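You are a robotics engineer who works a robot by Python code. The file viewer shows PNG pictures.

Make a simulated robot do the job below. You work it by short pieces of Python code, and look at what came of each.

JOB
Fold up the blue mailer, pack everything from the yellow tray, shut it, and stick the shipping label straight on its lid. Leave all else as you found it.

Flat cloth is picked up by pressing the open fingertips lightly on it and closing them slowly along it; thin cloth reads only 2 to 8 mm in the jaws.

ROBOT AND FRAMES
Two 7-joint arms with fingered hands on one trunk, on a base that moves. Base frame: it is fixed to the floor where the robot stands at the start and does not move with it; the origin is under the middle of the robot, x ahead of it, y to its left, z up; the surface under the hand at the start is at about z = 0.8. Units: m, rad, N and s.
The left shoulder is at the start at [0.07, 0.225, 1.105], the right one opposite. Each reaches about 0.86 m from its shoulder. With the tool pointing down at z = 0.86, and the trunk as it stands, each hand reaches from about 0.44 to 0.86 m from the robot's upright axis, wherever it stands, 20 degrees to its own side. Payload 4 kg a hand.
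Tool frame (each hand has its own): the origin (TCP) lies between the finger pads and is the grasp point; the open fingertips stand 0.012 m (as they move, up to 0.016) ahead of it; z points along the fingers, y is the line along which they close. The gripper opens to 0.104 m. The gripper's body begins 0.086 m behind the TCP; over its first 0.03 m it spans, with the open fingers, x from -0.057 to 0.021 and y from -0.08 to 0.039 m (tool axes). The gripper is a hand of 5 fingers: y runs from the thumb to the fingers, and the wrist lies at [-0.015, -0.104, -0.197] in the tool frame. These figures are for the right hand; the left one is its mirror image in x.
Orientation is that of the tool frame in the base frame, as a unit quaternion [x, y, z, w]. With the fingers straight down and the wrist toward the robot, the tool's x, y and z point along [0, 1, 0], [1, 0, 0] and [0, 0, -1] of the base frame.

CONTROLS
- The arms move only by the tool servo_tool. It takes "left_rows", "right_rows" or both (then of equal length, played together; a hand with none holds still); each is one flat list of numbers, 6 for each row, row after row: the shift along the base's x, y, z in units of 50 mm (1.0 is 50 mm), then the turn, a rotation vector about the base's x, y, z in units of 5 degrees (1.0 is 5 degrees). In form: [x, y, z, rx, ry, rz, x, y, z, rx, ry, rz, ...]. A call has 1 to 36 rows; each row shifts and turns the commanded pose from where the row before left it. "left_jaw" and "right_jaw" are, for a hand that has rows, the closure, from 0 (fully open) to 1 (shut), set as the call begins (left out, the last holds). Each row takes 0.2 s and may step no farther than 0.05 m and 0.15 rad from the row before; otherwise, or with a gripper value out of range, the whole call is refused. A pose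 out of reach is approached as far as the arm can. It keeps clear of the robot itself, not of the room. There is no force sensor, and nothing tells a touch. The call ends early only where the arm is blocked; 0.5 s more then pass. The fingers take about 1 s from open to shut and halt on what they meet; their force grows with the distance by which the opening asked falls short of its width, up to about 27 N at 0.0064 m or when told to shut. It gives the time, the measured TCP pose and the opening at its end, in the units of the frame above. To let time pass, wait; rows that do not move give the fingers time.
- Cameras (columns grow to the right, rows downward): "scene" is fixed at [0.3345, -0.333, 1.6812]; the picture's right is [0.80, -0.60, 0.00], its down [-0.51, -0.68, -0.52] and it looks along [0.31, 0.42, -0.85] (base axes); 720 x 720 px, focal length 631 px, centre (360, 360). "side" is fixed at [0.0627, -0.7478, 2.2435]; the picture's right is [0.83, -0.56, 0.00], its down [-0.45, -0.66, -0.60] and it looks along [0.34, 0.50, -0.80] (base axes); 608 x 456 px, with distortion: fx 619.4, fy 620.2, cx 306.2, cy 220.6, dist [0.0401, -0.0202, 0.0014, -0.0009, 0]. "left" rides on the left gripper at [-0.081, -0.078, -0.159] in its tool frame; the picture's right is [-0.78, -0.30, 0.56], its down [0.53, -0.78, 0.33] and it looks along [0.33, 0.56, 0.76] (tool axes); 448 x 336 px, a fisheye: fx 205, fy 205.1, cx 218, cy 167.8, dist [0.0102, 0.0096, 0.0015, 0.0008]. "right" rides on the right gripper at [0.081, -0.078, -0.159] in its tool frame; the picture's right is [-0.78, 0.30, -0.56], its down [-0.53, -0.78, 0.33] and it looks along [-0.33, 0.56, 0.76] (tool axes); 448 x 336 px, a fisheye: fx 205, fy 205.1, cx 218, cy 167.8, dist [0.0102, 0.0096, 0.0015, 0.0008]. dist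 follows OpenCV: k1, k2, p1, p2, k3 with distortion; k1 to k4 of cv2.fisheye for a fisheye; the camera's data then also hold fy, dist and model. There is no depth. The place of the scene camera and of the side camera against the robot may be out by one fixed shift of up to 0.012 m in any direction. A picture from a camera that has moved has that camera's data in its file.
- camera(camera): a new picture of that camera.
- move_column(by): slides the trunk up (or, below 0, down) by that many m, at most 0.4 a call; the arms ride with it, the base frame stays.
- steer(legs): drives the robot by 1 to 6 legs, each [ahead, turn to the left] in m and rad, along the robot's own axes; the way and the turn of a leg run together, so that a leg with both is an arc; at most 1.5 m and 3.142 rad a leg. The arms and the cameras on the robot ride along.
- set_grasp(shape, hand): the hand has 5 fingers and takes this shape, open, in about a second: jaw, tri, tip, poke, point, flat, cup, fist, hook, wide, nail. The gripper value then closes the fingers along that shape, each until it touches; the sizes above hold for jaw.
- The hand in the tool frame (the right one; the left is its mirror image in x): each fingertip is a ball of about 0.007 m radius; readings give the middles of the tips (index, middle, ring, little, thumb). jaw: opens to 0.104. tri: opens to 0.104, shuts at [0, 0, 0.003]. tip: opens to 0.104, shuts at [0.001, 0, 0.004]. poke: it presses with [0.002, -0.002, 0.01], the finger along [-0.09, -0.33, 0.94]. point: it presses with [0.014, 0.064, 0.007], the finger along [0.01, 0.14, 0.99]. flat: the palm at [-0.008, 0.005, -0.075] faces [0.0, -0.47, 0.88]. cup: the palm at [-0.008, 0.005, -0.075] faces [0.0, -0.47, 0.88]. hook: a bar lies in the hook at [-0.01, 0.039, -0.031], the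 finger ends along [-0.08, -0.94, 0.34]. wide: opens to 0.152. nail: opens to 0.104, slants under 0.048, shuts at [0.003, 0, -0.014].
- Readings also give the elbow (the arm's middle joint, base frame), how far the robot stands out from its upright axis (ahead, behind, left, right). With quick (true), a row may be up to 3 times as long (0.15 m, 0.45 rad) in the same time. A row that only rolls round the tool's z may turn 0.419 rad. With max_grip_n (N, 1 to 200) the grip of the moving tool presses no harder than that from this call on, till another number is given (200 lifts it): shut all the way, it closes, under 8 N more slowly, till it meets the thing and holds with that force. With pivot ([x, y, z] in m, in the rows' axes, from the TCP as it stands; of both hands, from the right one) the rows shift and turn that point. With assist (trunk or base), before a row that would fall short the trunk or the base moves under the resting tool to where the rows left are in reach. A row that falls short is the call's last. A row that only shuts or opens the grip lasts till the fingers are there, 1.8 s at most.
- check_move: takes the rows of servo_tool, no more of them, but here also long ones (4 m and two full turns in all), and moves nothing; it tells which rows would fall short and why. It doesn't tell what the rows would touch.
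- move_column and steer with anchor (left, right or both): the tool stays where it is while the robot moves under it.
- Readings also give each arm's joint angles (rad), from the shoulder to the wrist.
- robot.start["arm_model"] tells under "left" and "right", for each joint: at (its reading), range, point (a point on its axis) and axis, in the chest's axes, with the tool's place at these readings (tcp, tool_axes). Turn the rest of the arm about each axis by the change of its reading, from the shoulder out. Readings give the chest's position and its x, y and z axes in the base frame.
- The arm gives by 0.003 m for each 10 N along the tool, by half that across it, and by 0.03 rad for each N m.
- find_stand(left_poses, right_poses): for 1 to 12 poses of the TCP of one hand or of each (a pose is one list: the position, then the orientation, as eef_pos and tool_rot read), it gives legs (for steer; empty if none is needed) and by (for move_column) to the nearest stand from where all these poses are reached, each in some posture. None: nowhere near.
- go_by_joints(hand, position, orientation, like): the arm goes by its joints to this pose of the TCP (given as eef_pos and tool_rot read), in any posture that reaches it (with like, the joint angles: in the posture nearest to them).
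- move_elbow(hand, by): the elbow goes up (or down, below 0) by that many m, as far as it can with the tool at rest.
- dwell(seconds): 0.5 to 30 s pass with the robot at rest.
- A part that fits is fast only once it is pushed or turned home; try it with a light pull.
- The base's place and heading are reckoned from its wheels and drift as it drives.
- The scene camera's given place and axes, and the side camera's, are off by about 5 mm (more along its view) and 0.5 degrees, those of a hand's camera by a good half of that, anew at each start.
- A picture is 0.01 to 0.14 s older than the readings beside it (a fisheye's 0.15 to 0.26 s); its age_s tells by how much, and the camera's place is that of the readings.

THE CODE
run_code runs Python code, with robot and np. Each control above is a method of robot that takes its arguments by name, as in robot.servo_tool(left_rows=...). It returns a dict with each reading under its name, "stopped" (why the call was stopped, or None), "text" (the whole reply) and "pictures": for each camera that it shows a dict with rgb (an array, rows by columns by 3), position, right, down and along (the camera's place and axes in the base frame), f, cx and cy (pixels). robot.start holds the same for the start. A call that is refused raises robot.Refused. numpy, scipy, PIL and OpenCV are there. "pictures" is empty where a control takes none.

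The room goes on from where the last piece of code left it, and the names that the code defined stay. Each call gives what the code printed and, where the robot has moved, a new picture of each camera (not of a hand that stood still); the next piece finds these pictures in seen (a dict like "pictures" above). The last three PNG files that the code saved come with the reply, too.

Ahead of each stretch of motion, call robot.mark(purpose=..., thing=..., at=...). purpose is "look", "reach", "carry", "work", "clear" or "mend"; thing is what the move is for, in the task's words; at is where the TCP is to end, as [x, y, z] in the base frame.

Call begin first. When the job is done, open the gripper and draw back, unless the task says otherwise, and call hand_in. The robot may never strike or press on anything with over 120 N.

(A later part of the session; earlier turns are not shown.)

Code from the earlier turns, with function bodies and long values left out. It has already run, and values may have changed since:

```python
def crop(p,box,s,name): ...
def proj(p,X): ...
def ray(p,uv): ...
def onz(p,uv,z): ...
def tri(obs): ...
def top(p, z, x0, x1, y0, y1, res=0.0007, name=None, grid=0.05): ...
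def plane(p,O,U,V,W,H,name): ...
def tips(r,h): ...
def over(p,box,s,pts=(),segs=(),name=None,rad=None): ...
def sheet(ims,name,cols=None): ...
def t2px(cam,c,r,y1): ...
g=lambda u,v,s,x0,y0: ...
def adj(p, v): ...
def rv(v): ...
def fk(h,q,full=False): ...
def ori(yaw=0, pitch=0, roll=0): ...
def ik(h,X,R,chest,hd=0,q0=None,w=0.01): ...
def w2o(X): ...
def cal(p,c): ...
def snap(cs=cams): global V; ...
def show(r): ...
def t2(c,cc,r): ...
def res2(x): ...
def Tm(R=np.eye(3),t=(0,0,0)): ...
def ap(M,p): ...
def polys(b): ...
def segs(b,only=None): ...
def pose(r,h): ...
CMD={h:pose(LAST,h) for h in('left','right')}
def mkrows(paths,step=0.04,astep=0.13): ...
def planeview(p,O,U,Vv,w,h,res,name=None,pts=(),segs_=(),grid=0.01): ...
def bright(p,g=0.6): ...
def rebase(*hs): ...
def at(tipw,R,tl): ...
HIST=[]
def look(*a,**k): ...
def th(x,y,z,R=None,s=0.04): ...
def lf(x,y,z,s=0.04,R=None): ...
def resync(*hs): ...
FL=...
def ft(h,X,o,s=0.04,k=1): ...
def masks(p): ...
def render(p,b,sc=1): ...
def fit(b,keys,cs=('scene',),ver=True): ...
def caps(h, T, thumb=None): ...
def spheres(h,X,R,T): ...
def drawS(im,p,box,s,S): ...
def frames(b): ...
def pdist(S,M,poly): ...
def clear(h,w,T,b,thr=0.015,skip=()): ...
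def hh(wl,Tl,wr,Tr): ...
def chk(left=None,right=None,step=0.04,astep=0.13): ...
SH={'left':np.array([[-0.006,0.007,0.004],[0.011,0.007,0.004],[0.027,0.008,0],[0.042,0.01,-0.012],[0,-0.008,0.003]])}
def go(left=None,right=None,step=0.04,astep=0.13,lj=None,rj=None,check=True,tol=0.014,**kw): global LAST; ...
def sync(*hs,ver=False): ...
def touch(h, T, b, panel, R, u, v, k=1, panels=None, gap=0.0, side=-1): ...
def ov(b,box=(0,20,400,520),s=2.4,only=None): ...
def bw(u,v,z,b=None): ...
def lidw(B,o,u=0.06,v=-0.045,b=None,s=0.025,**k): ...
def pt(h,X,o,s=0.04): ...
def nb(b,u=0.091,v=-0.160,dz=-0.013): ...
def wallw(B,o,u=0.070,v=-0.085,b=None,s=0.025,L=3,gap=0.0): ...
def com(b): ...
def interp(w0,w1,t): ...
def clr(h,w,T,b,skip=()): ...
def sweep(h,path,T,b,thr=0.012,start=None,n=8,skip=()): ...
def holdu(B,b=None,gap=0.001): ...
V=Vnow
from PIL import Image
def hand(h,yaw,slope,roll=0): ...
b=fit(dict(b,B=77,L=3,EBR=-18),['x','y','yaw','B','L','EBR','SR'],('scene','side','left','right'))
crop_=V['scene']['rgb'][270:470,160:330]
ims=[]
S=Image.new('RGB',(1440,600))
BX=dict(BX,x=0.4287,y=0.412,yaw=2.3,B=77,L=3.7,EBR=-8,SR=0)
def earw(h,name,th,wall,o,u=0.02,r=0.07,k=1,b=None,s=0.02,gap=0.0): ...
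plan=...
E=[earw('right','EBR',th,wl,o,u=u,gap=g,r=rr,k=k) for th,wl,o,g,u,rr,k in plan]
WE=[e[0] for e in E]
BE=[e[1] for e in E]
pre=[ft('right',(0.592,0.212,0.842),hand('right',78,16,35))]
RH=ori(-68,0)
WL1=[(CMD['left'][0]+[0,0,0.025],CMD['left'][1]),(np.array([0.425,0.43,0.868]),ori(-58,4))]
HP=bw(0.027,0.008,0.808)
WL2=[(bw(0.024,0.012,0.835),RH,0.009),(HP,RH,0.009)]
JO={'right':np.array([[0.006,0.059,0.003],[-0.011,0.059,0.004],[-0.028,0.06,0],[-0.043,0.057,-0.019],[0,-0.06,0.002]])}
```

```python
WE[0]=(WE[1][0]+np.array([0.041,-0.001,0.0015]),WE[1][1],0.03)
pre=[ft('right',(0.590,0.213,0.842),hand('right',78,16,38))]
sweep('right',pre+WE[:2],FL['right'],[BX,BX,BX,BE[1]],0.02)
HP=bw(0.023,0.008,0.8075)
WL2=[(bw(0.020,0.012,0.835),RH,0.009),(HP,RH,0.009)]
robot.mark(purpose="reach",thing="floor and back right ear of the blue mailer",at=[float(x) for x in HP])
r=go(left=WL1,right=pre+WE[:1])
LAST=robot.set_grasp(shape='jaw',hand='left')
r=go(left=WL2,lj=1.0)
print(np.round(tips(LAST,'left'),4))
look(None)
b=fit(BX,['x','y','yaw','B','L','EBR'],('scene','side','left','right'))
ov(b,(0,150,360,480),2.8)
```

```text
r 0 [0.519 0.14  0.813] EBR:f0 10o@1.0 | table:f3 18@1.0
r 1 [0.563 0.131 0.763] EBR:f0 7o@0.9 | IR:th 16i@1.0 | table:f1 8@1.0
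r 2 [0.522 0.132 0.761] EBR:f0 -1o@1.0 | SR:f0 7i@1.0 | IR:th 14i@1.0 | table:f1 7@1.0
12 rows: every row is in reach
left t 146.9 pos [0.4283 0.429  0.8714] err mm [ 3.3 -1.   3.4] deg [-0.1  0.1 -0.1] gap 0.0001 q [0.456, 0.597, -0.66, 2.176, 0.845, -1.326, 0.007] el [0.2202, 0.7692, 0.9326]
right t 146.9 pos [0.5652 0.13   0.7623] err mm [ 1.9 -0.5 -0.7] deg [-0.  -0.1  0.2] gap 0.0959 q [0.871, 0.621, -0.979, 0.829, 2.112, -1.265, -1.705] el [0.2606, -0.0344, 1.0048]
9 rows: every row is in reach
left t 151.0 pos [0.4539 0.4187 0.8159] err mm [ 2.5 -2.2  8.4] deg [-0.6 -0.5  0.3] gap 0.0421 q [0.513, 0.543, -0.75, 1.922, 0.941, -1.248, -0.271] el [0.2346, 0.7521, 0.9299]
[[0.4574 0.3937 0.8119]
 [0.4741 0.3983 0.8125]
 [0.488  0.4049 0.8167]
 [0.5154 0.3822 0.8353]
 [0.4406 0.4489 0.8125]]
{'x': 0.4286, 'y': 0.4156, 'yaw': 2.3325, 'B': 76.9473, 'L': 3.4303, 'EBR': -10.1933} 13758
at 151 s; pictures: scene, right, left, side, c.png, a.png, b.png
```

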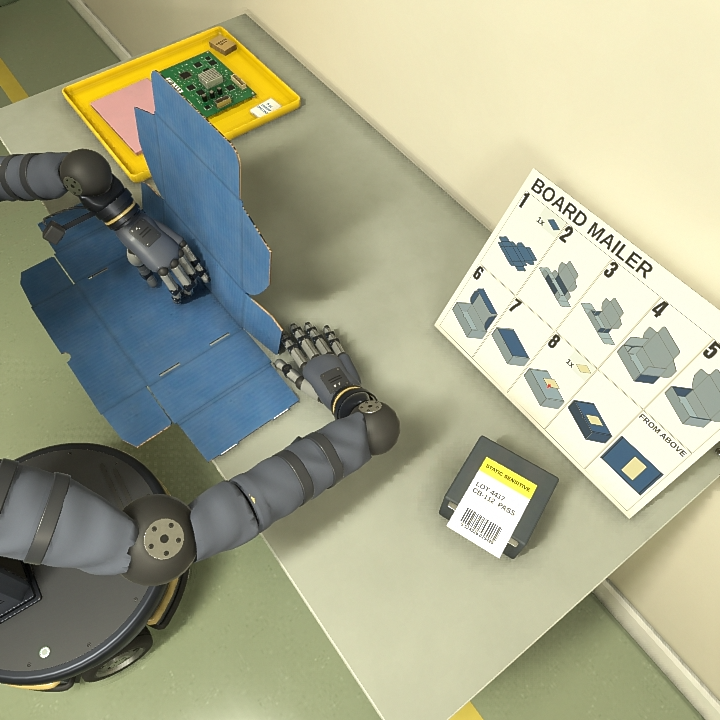

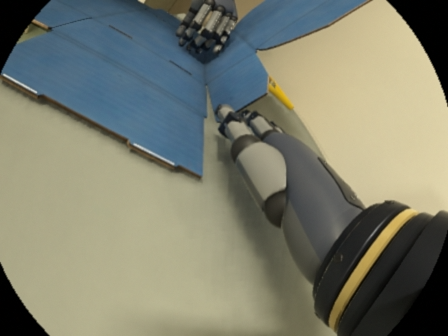

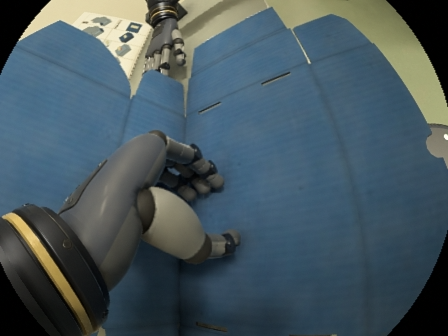

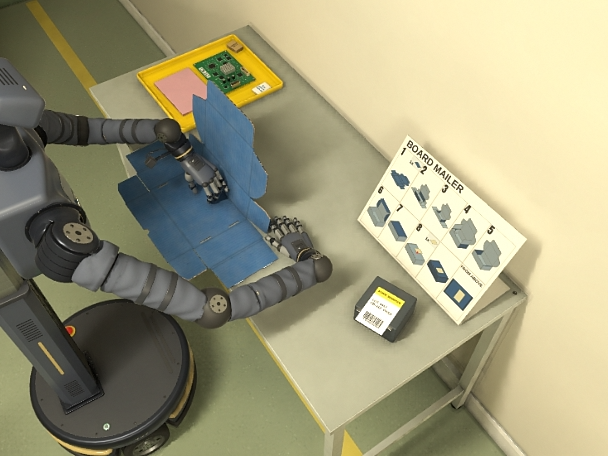

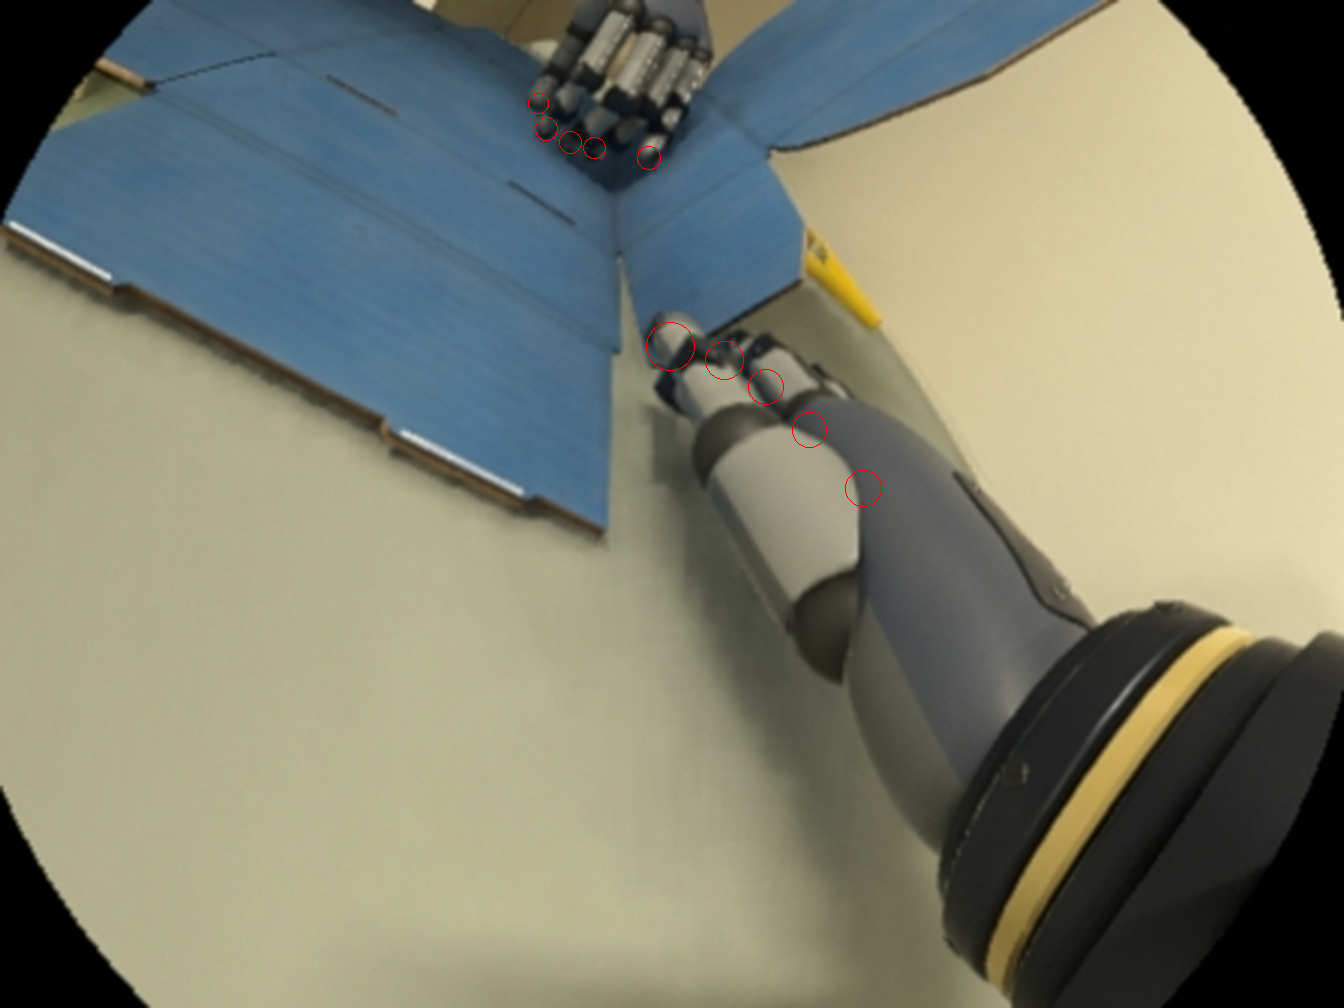

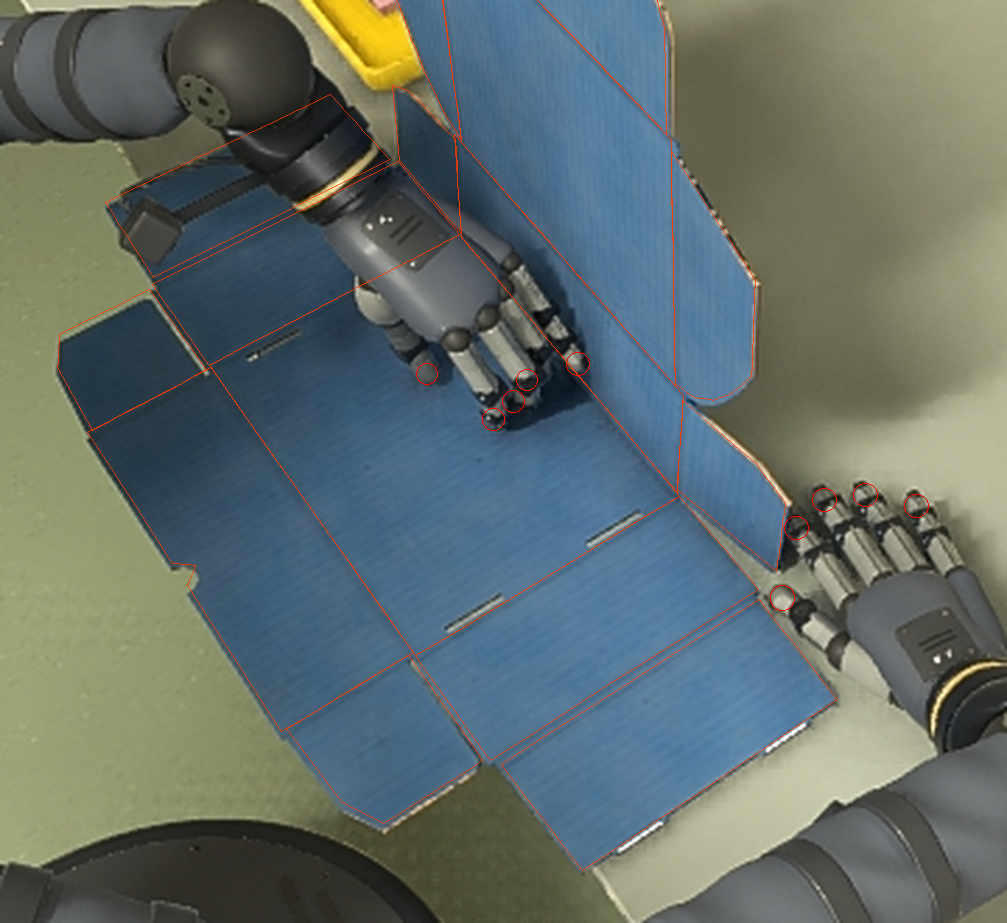

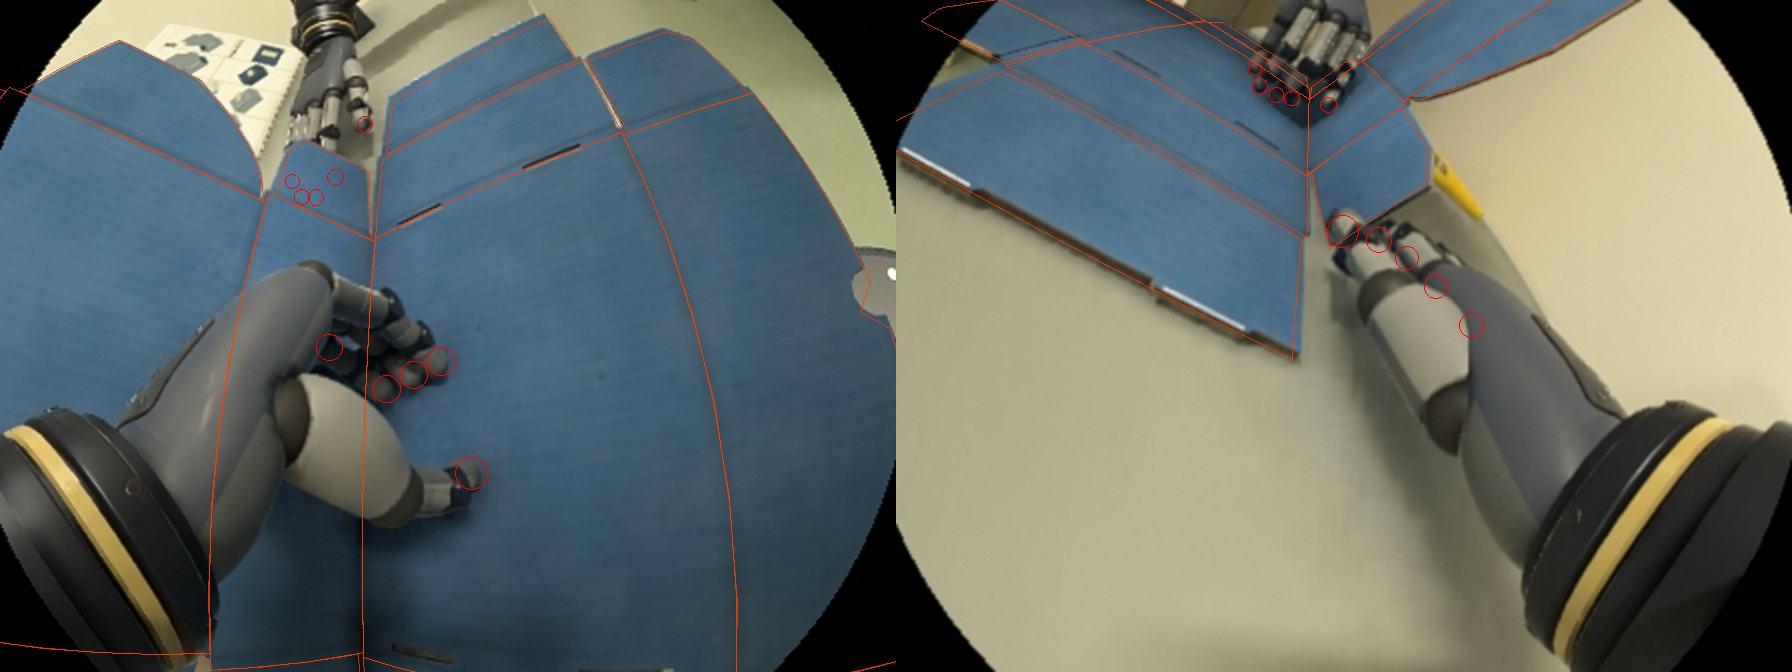

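```python
robot.mark(purpose="work",thing="back right ear of the blue mailer",at=[float(x) for x in WE[-1][0]])
r=go(right=WE[1:4])
look(None)
b=fit(dict(BX,B=82,EBR=55),['x','y','yaw','B','L','EBR'],('scene','side','left','right'))
ov(b,(100,200,360,460),3.6)
```

```text
7 rows: every row is in reach
right t 153.0 pos [0.4622 0.1551 0.7682] err mm [ 1.9 -0.9 -1.8] deg [ 0.2 -0.1 -0.3] gap 0.0959 q [0.579, 0.956, -0.965, 1.52, 2.11, -0.871, -1.454] el [0.1593, -0.1129, 1.0117]
{'x': 0.4279, 'y': 0.4164, 'yaw': 1.6631, 'B': 74.8814, 'L': 5.639, 'EBR': 60.5295} 17182
at 153 s; pictures: scene, right, left, side, c.png, a.png, b.png
```

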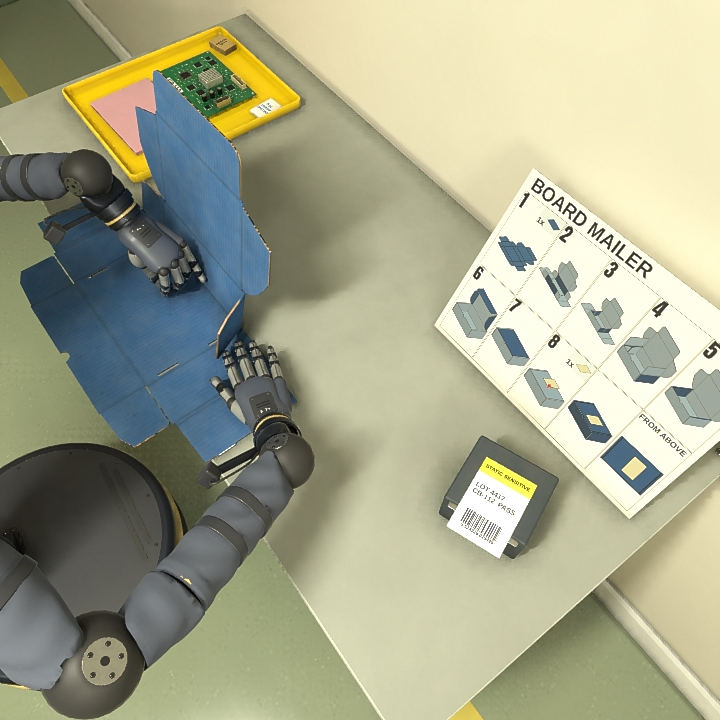

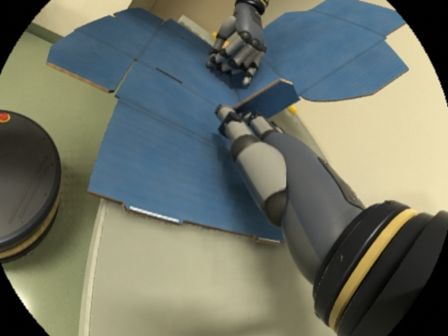

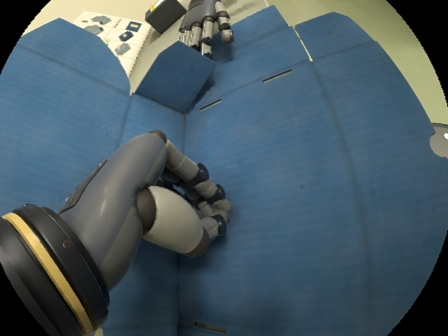

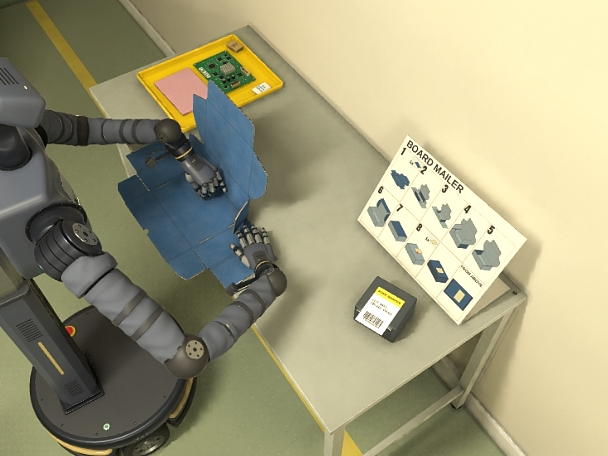

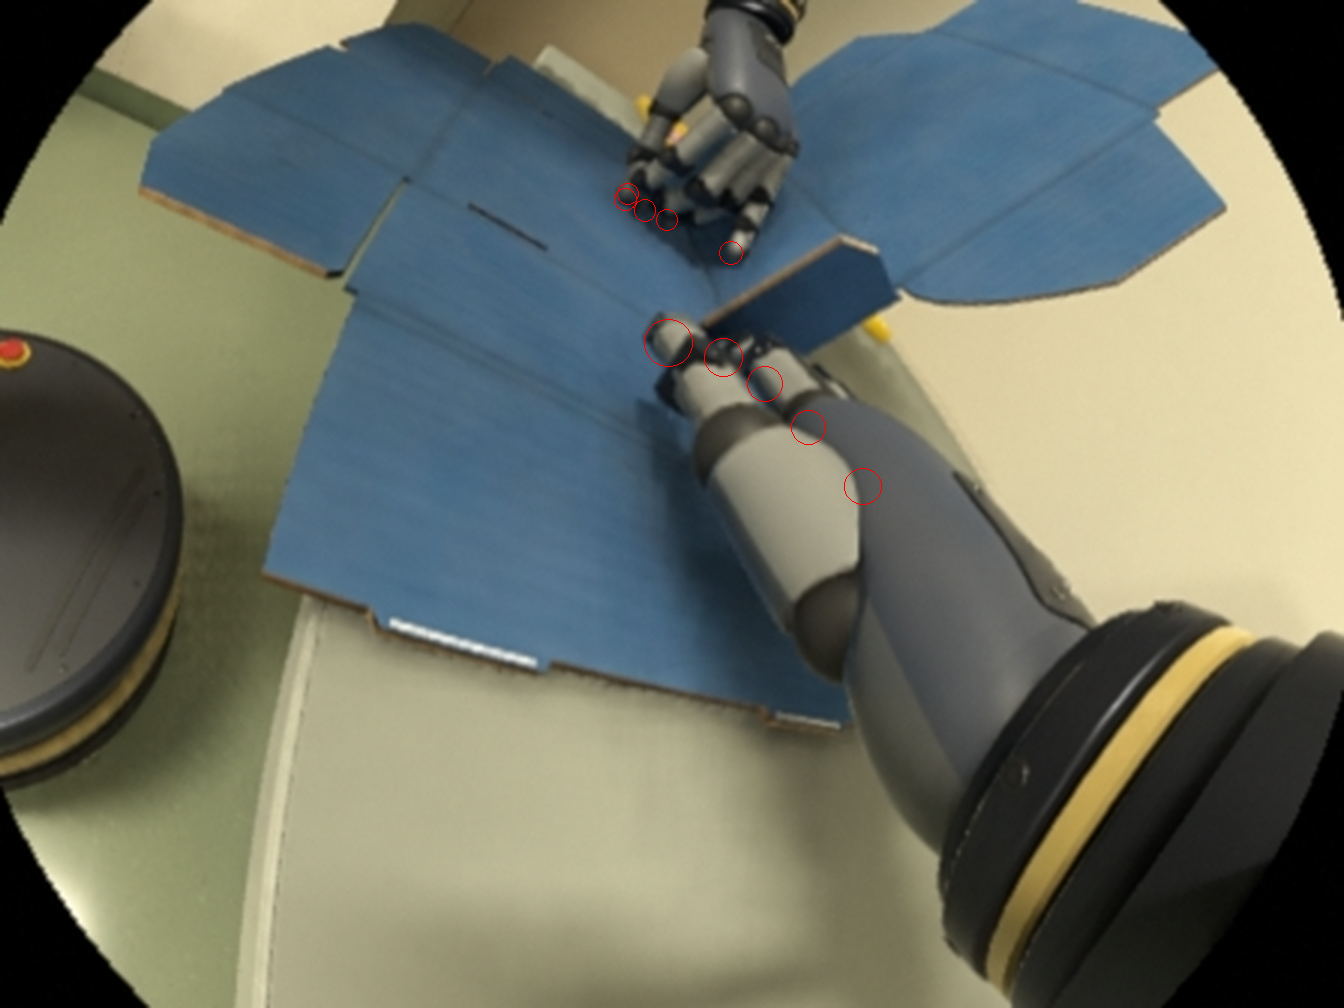

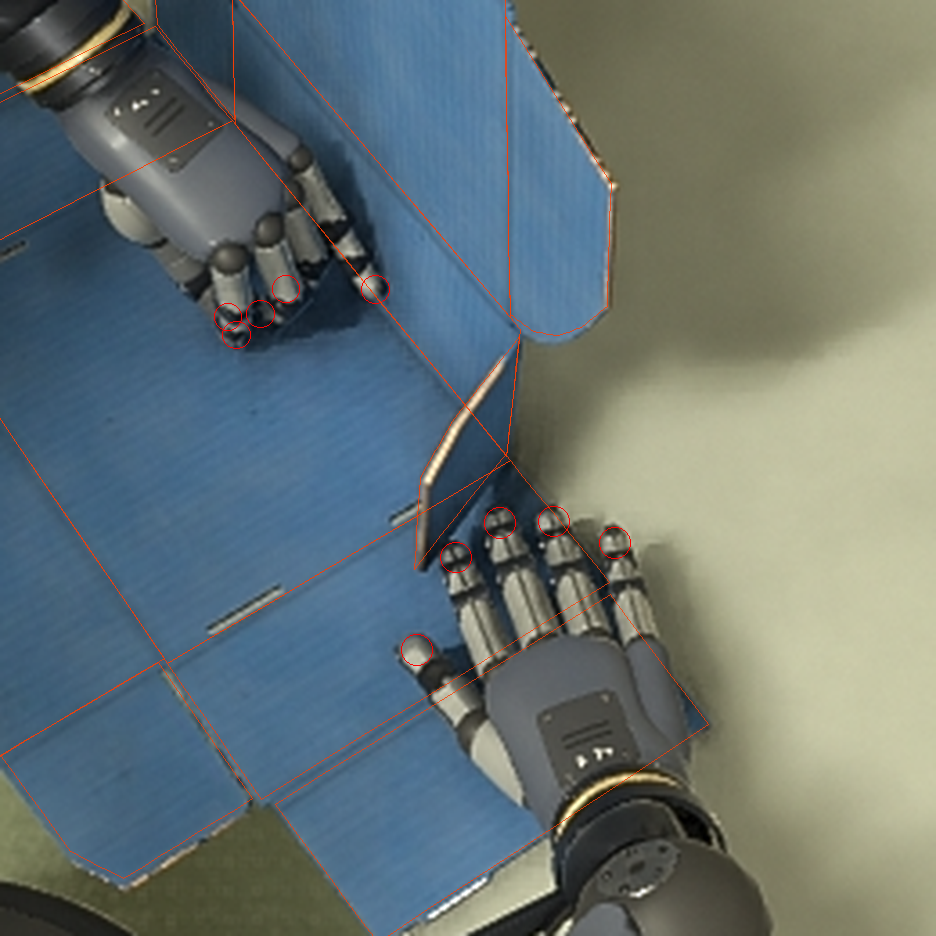

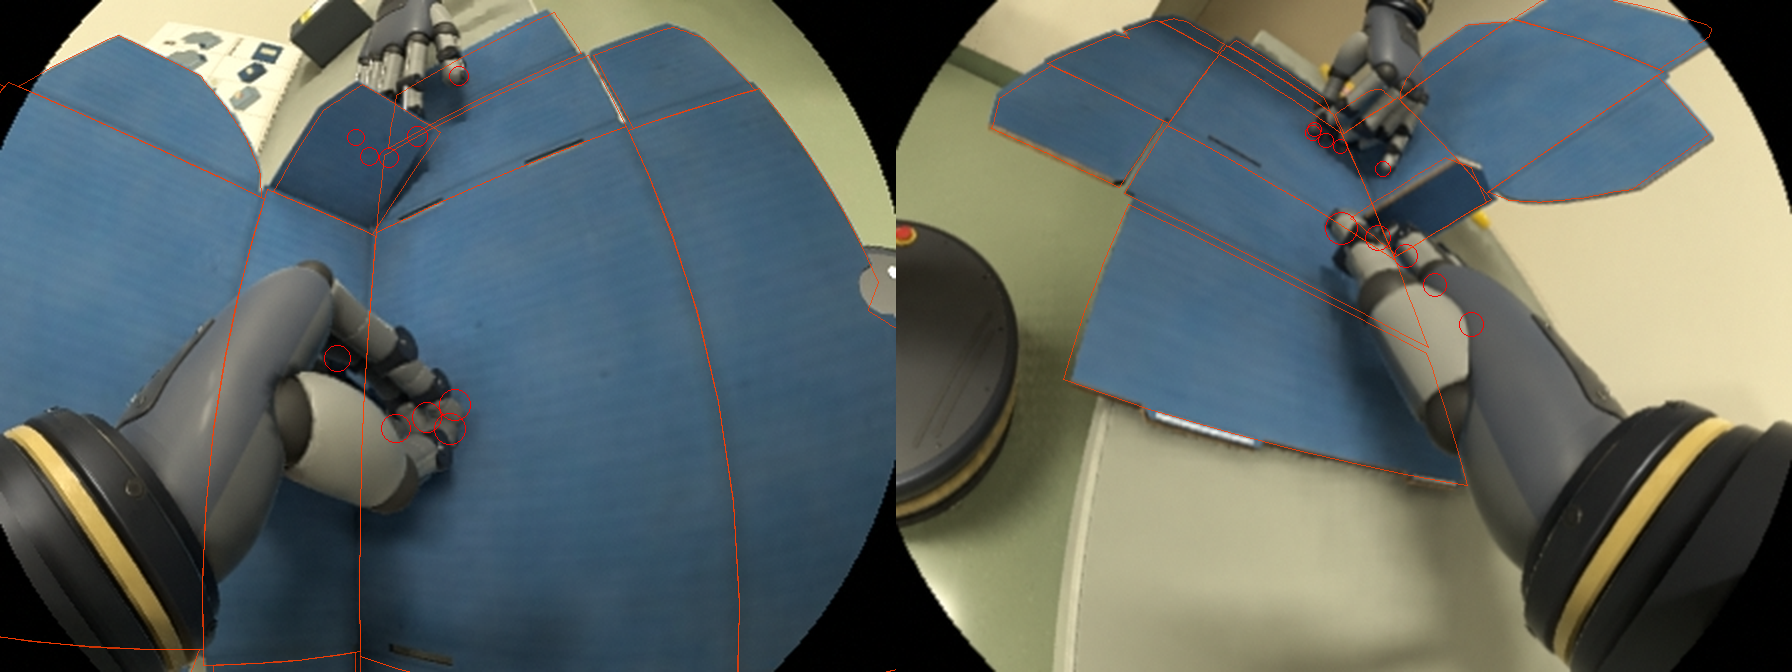

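```python
BX=dict(BX,x=0.4283,y=0.414,yaw=2.0,B=76,L=4.5,EBR=60)
plan=[(85,75,(70,15,0),0,0.021,0.056,1),(110,74,(66,15,0),0,0.023,0.063,1),(135,72,(62,15,0),0,0.024,0.068,1)]
E=[earw('right','EBR',th,wl,o,u=u,gap=g,r=rr,k=k) for th,wl,o,g,u,rr,k in plan]
WE=[e[0] for e in E]
print(hh(pose(LAST,'left'),[pose(LAST,'left')[1].T@(t-pose(LAST,'left')[0]) for t in tips(LAST,'left')],WE[-1],FL['right']), np.round(tips(LAST,'left'),3))
r=go(right=WE)
look(None)
b=fit(dict(BX,B=73,EBR=130),['B','L','EBR'],('scene','side','left','right'))
ov(b,(100,200,360,460),3.6)
```

```text
f1-f1 49 [[0.45  0.418 0.811]
 [0.465 0.423 0.811]
 [0.482 0.427 0.814]
 [0.513 0.389 0.828]
 [0.451 0.429 0.812]]
7 rows: every row is in reach
right t 154.9 pos [0.4283 0.2498 0.7864] err mm [ 0.6  0.6 -2.2] deg [ 0.4 -0.4 -0.1] gap 0.0004 q [0.663, 0.995, -1.236, 1.909, 1.566, -0.387, -0.7] el [0.1605, -0.119, 1.0253]
{'B': 68.8541, 'L': 4.4514, 'EBR': 135.9899} 22370
at 155 s; pictures: scene, right, left, side, c.png, a.png, b.png
```

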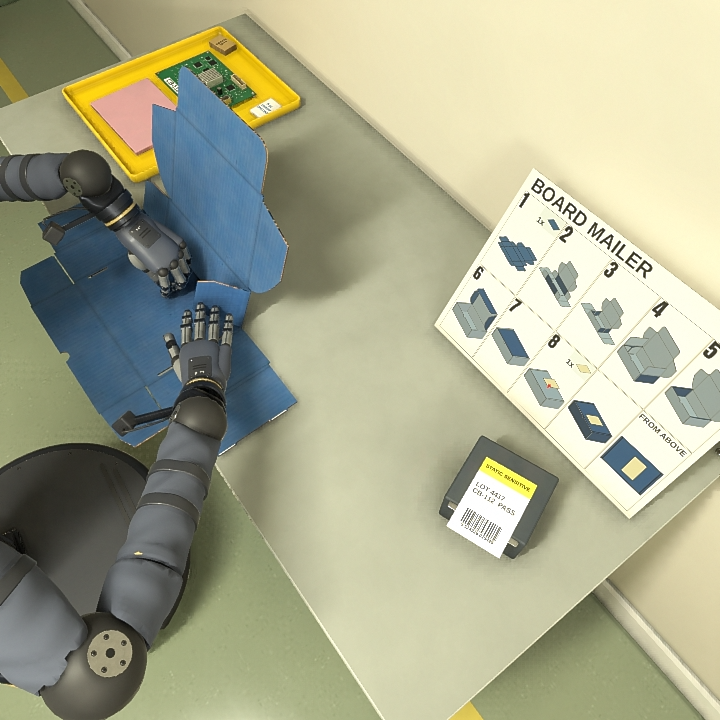

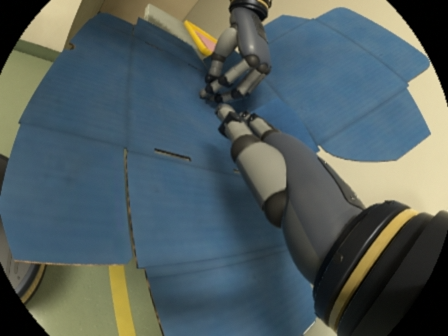

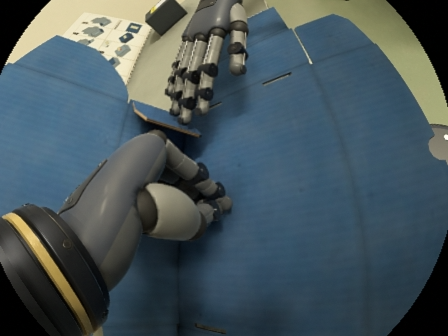

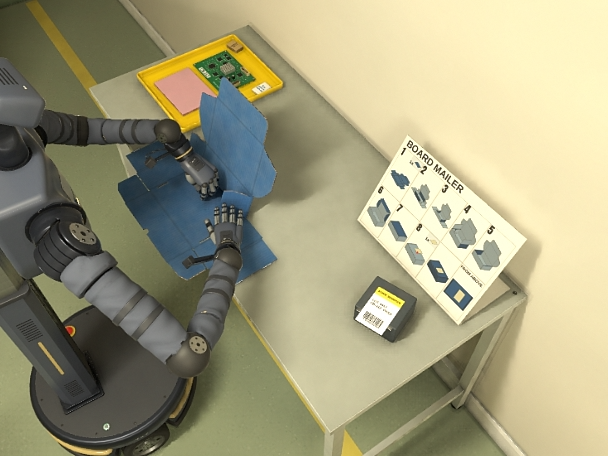

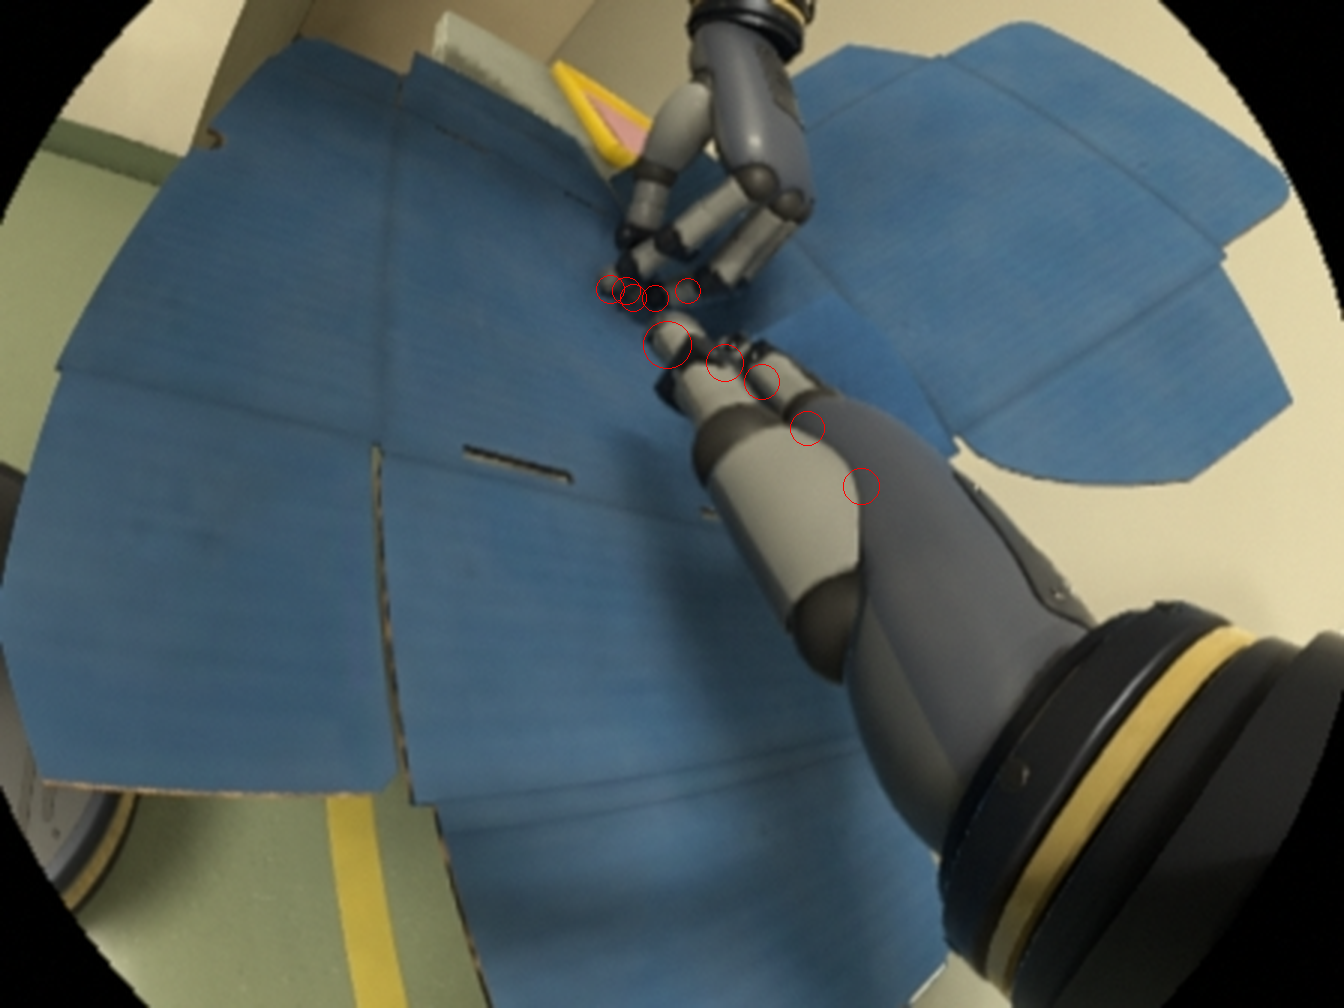

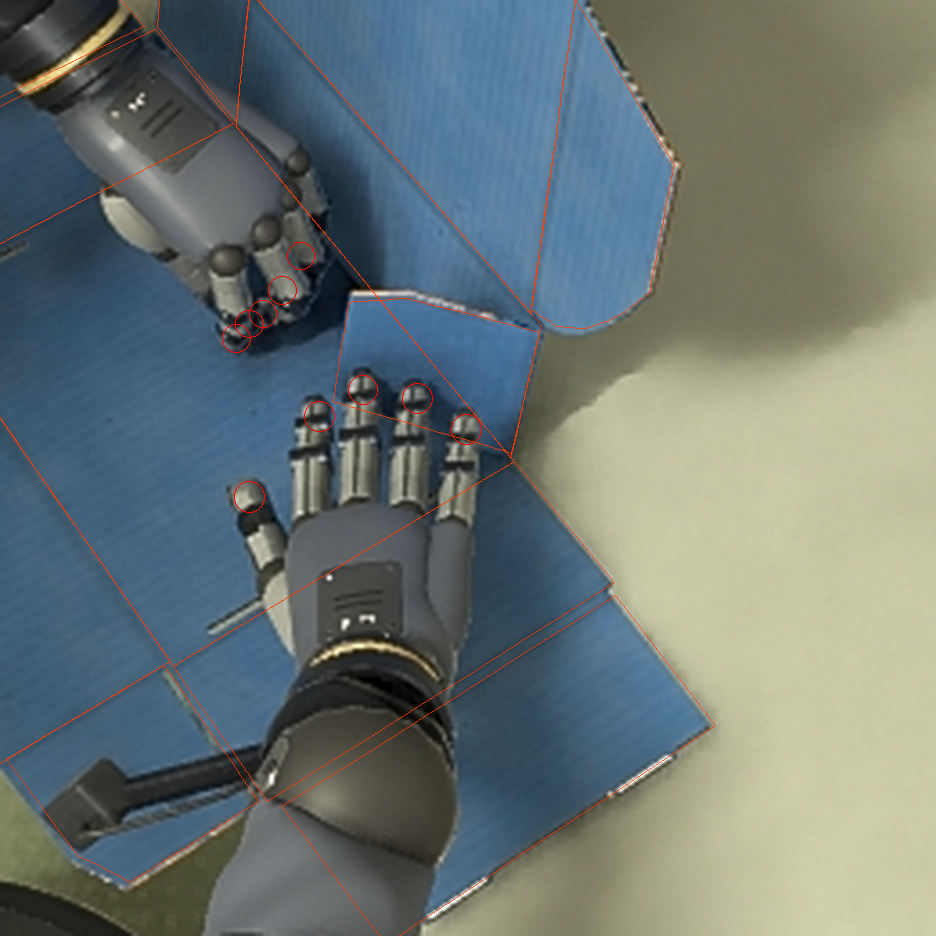

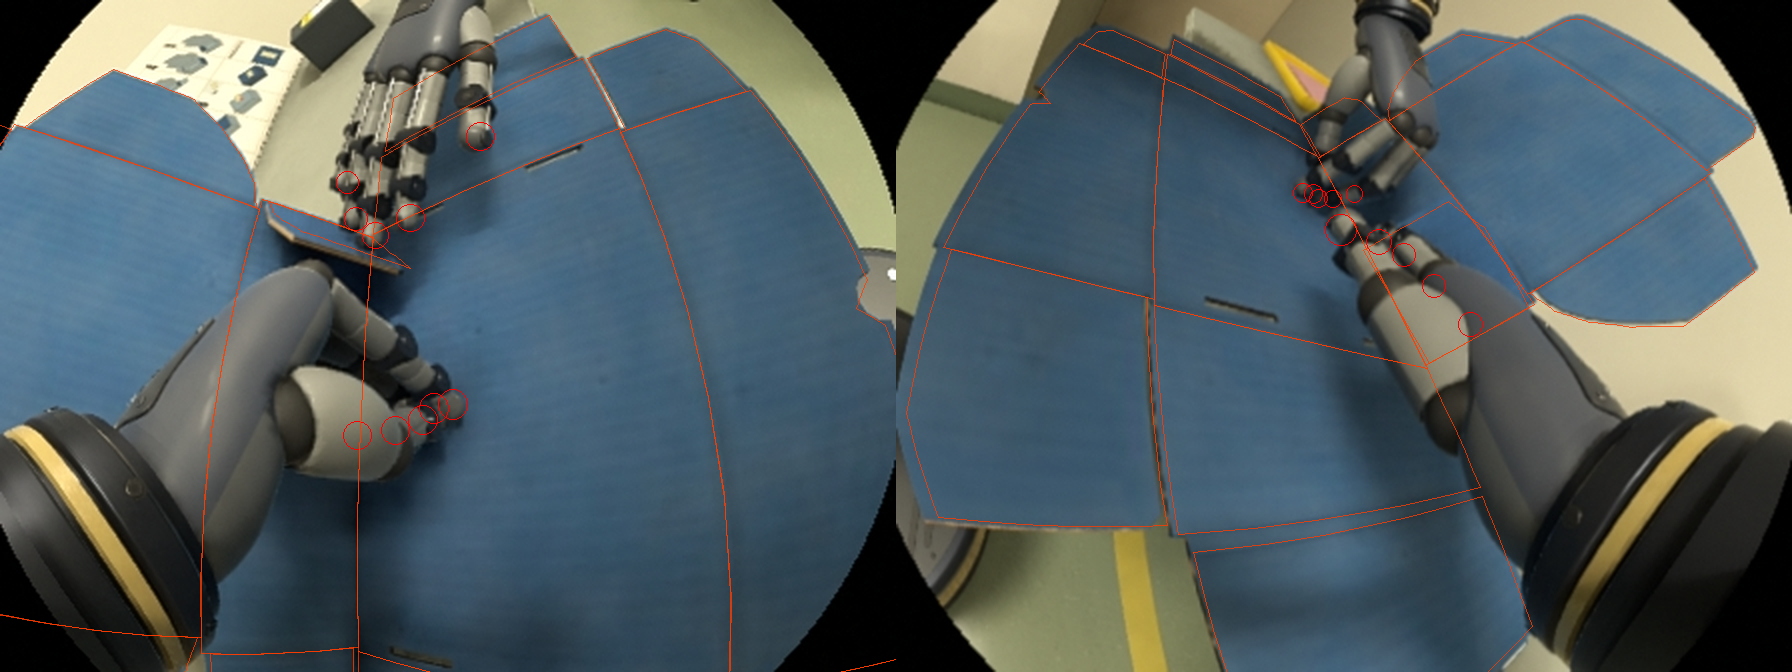

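```python
BX=dict(BX,EBR=78,B=76)
def fw(F,o,r=0.058,v=-0.035,k=2,gap=0.0,s=0.022,b=None):
    b=dict(b or BX,F=F); return touch('right',FL['right'],b,'F',hand('right',o[0]+b['yaw'],*o[1:]),-r,v,k=k,gap=gap,panels=['F','EFR'])+(s,),b
rel=[earw('right','EBR',100,75,(66,15,0),u=0.023,r=0.06,s=0.03)[0],ft('right',(0.462,0.225,0.834),hand('right',68,14),0.03)]
app=[ft('right',(0.33,0.215,0.84),hand('right',62,8),0.045),ft('right',(0.222,0.29,0.828),hand('right',54,0),0.045),ft('right',(0.218,0.33,0.778),hand('right',50,-7))]
plan=[(0,(47,-8,0),0.008),(20,(47,-6,0),0),(45,(46,0,0),0),(70,(44,8,0),0),(95,(42,16,0),0),(118,(42,24,0),0),(137,(42,28,0),0)]
E=[fw(F,o,gap=g) for F,o,g in plan]; WF=[e[0] for e in E]; BF=[e[1] for e in E]
sweep('right',rel+app+WF,FL['right'],[dict(BX,EBR=135),dict(BX,EBR=100),BX,BX,BX,BX]+BF,0.012)
for w,bb in zip(WF,BF):
    M=np.linalg.inv(frames(bb)['F']); print(np.round(w[0]+w[1]@FL['right'][1],3),np.round([ap(M,w[0]+w[1]@t) for t in FL['right'][[0,1,2,3]]],3).tolist(),hh(pose(LAST,'left'),SH['left'],w,FL['right']))
chk(right=rel+app); chk(right=rel+app+WF)
```

```text
r 0 [0.426 0.206 0.787] EBR:f1 -3o@0.4
r 1 [0.418 0.145 0.781] EBR:f1 4o@0.1
r 2 [0.281 0.146 0.777] 
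r 3 [0.169 0.236 0.754] 
r 4 [0.168 0.287 0.696] 
r 5 [0.221 0.353 0.701] F:f1 7o@1.0
r 6 [0.22  0.351 0.733] F:f2 -1o@1.0
r 7 [0.225 0.346 0.763] F:f2 -1o@0.6
r 8 [0.236 0.342 0.789] F:f2 -1o@0.6
r 9 [0.254 0.34  0.807] F:f2 -1o@0.6
r 10 [0.272 0.337 0.816] F:f2 -1o@0.6
r 11 [0.287 0.335 0.813] F:f2 -1o@0.6
[0.271 0.394 0.784] [[-0.092, -0.007, -0.018], [-0.069, -0.014, -0.017], [-0.058, -0.035, -0.018], [-0.059, -0.07, -0.023]] f0-f2 160
[0.272 0.394 0.814] [[-0.09, -0.007, -0.019], [-0.068, -0.014, -0.011], [-0.058, -0.035, -0.008], [-0.058, -0.07, -0.012]] th-f2 157
[0.282 0.395 0.836] [[-0.082, -0.006, -0.031], [-0.065, -0.014, -0.015], [-0.058, -0.035, -0.008], [-0.059, -0.07, -0.01]] th-f2 141
[0.302 0.396 0.852] [[-0.07, -0.005, -0.038], [-0.06, -0.014, -0.017], [-0.058, -0.035, -0.008], [-0.062, -0.07, -0.01]] th-f2 122
[0.327 0.397 0.857] [[-0.057, -0.003, -0.039], [-0.055, -0.014, -0.017], [-0.058, -0.035, -0.008], [-0.064, -0.069, -0.013]] th-f2 99
[0.35  0.397 0.853] [[-0.045, -0.003, -0.036], [-0.051, -0.014, -0.015], [-0.058, -0.035, -0.008], [-0.065, -0.068, -0.016]] th-f1 78
[0.367 0.398 0.843] [[-0.037, -0.003, -0.03], [-0.049, -0.014, -0.012], [-0.058, -0.035, -0.008], [-0.064, -0.068, -0.018]] f0-f2 64
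15 rows: every row is in reach
30 rows: right hand would fall short: row 28, 29, 30 (row 28: joint 4, 5 at its end (1 is at the shoulder); short by 0.005 m and 0.035 rad; another posture of the arm reaches the last pose; with assist the robot looks for a place from which the rows are in reach)
at 155 s; pictures: scene, side
```

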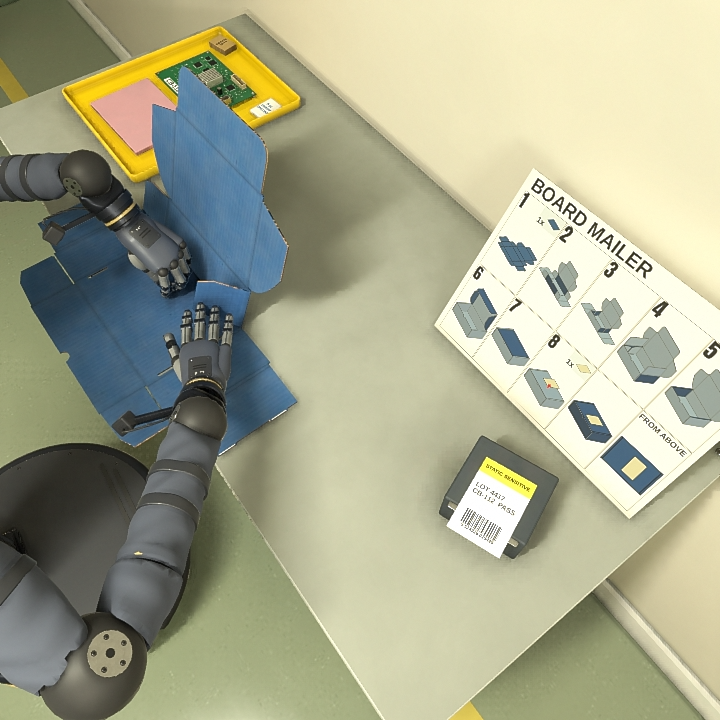

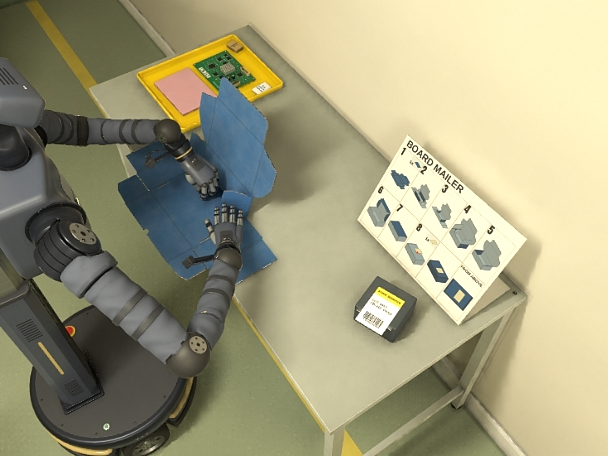

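```python
plan=[(0,(47,-8,0),0.008),(20,(47,-7,0),0),(45,(47,-3,0),0),(70,(46,2,0),0),(95,(45,7,0),0),(118,(44,11,0),0),(137,(44,14,0),0)]
E=[fw(F,o,gap=g,v=-0.04) for F,o,g in plan]; WF=[e[0] for e in E]; BF=[e[1] for e in E]; WF[0]=WF[0][:2]+(0.035,)
sweep('right',WF,FL['right'],[BX]+BF,0.012,start=app[-1])
ok=chk(right=rel+app+WF)
if ok:
    LAST=robot.dwell(seconds=5.0)
    robot.mark(purpose="reach",thing="front wall of the blue mailer",at=[float(x) for x in WF[0][0]])
    r=go(right=rel+app+WF[:1])
    look(None)
    b=fit(dict(BX,EBR=76),['x','y','yaw','B','L','EBR'],('scene','side','left'))
    ov(b,(0,150,360,480),2.8)
```

```text
r 0 [0.221 0.348 0.701] F:f1 7o@1.0
r 1 [0.221 0.347 0.732] F:f2 -1o@1.0
r 2 [0.228 0.343 0.759] F:f2 -1o@0.6
r 3 [0.242 0.34  0.781] F:f2 -1o@0.6
r 4 [0.262 0.338 0.795] F:f2 -1o@0.6
r 5 [0.282 0.337 0.796] F:f2 -1o@0.6
r 6 [0.296 0.335 0.791] F:f2 -1o@0.6
28 rows: every row is in reach
18 rows: every row is in reach
right t 164.1 pos [0.2246 0.345  0.6976] err mm [ 3.6 -2.9 -3.2] deg [-0.1 -0.1  0.1] gap 0.0004 q [-0.684, 0.401, -0.436, 1.89, 2.267, -0.417, -2.363] el [-0.1345, 0.0403, 0.9274]
{'x': 0.4263, 'y': 0.4152, 'yaw': 2.0834, 'B': 62.431, 'L': 7.7831, 'EBR': 82.6818} 10892
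at 164 s; pictures: scene, right, side, c.png, a.png, b.png
```

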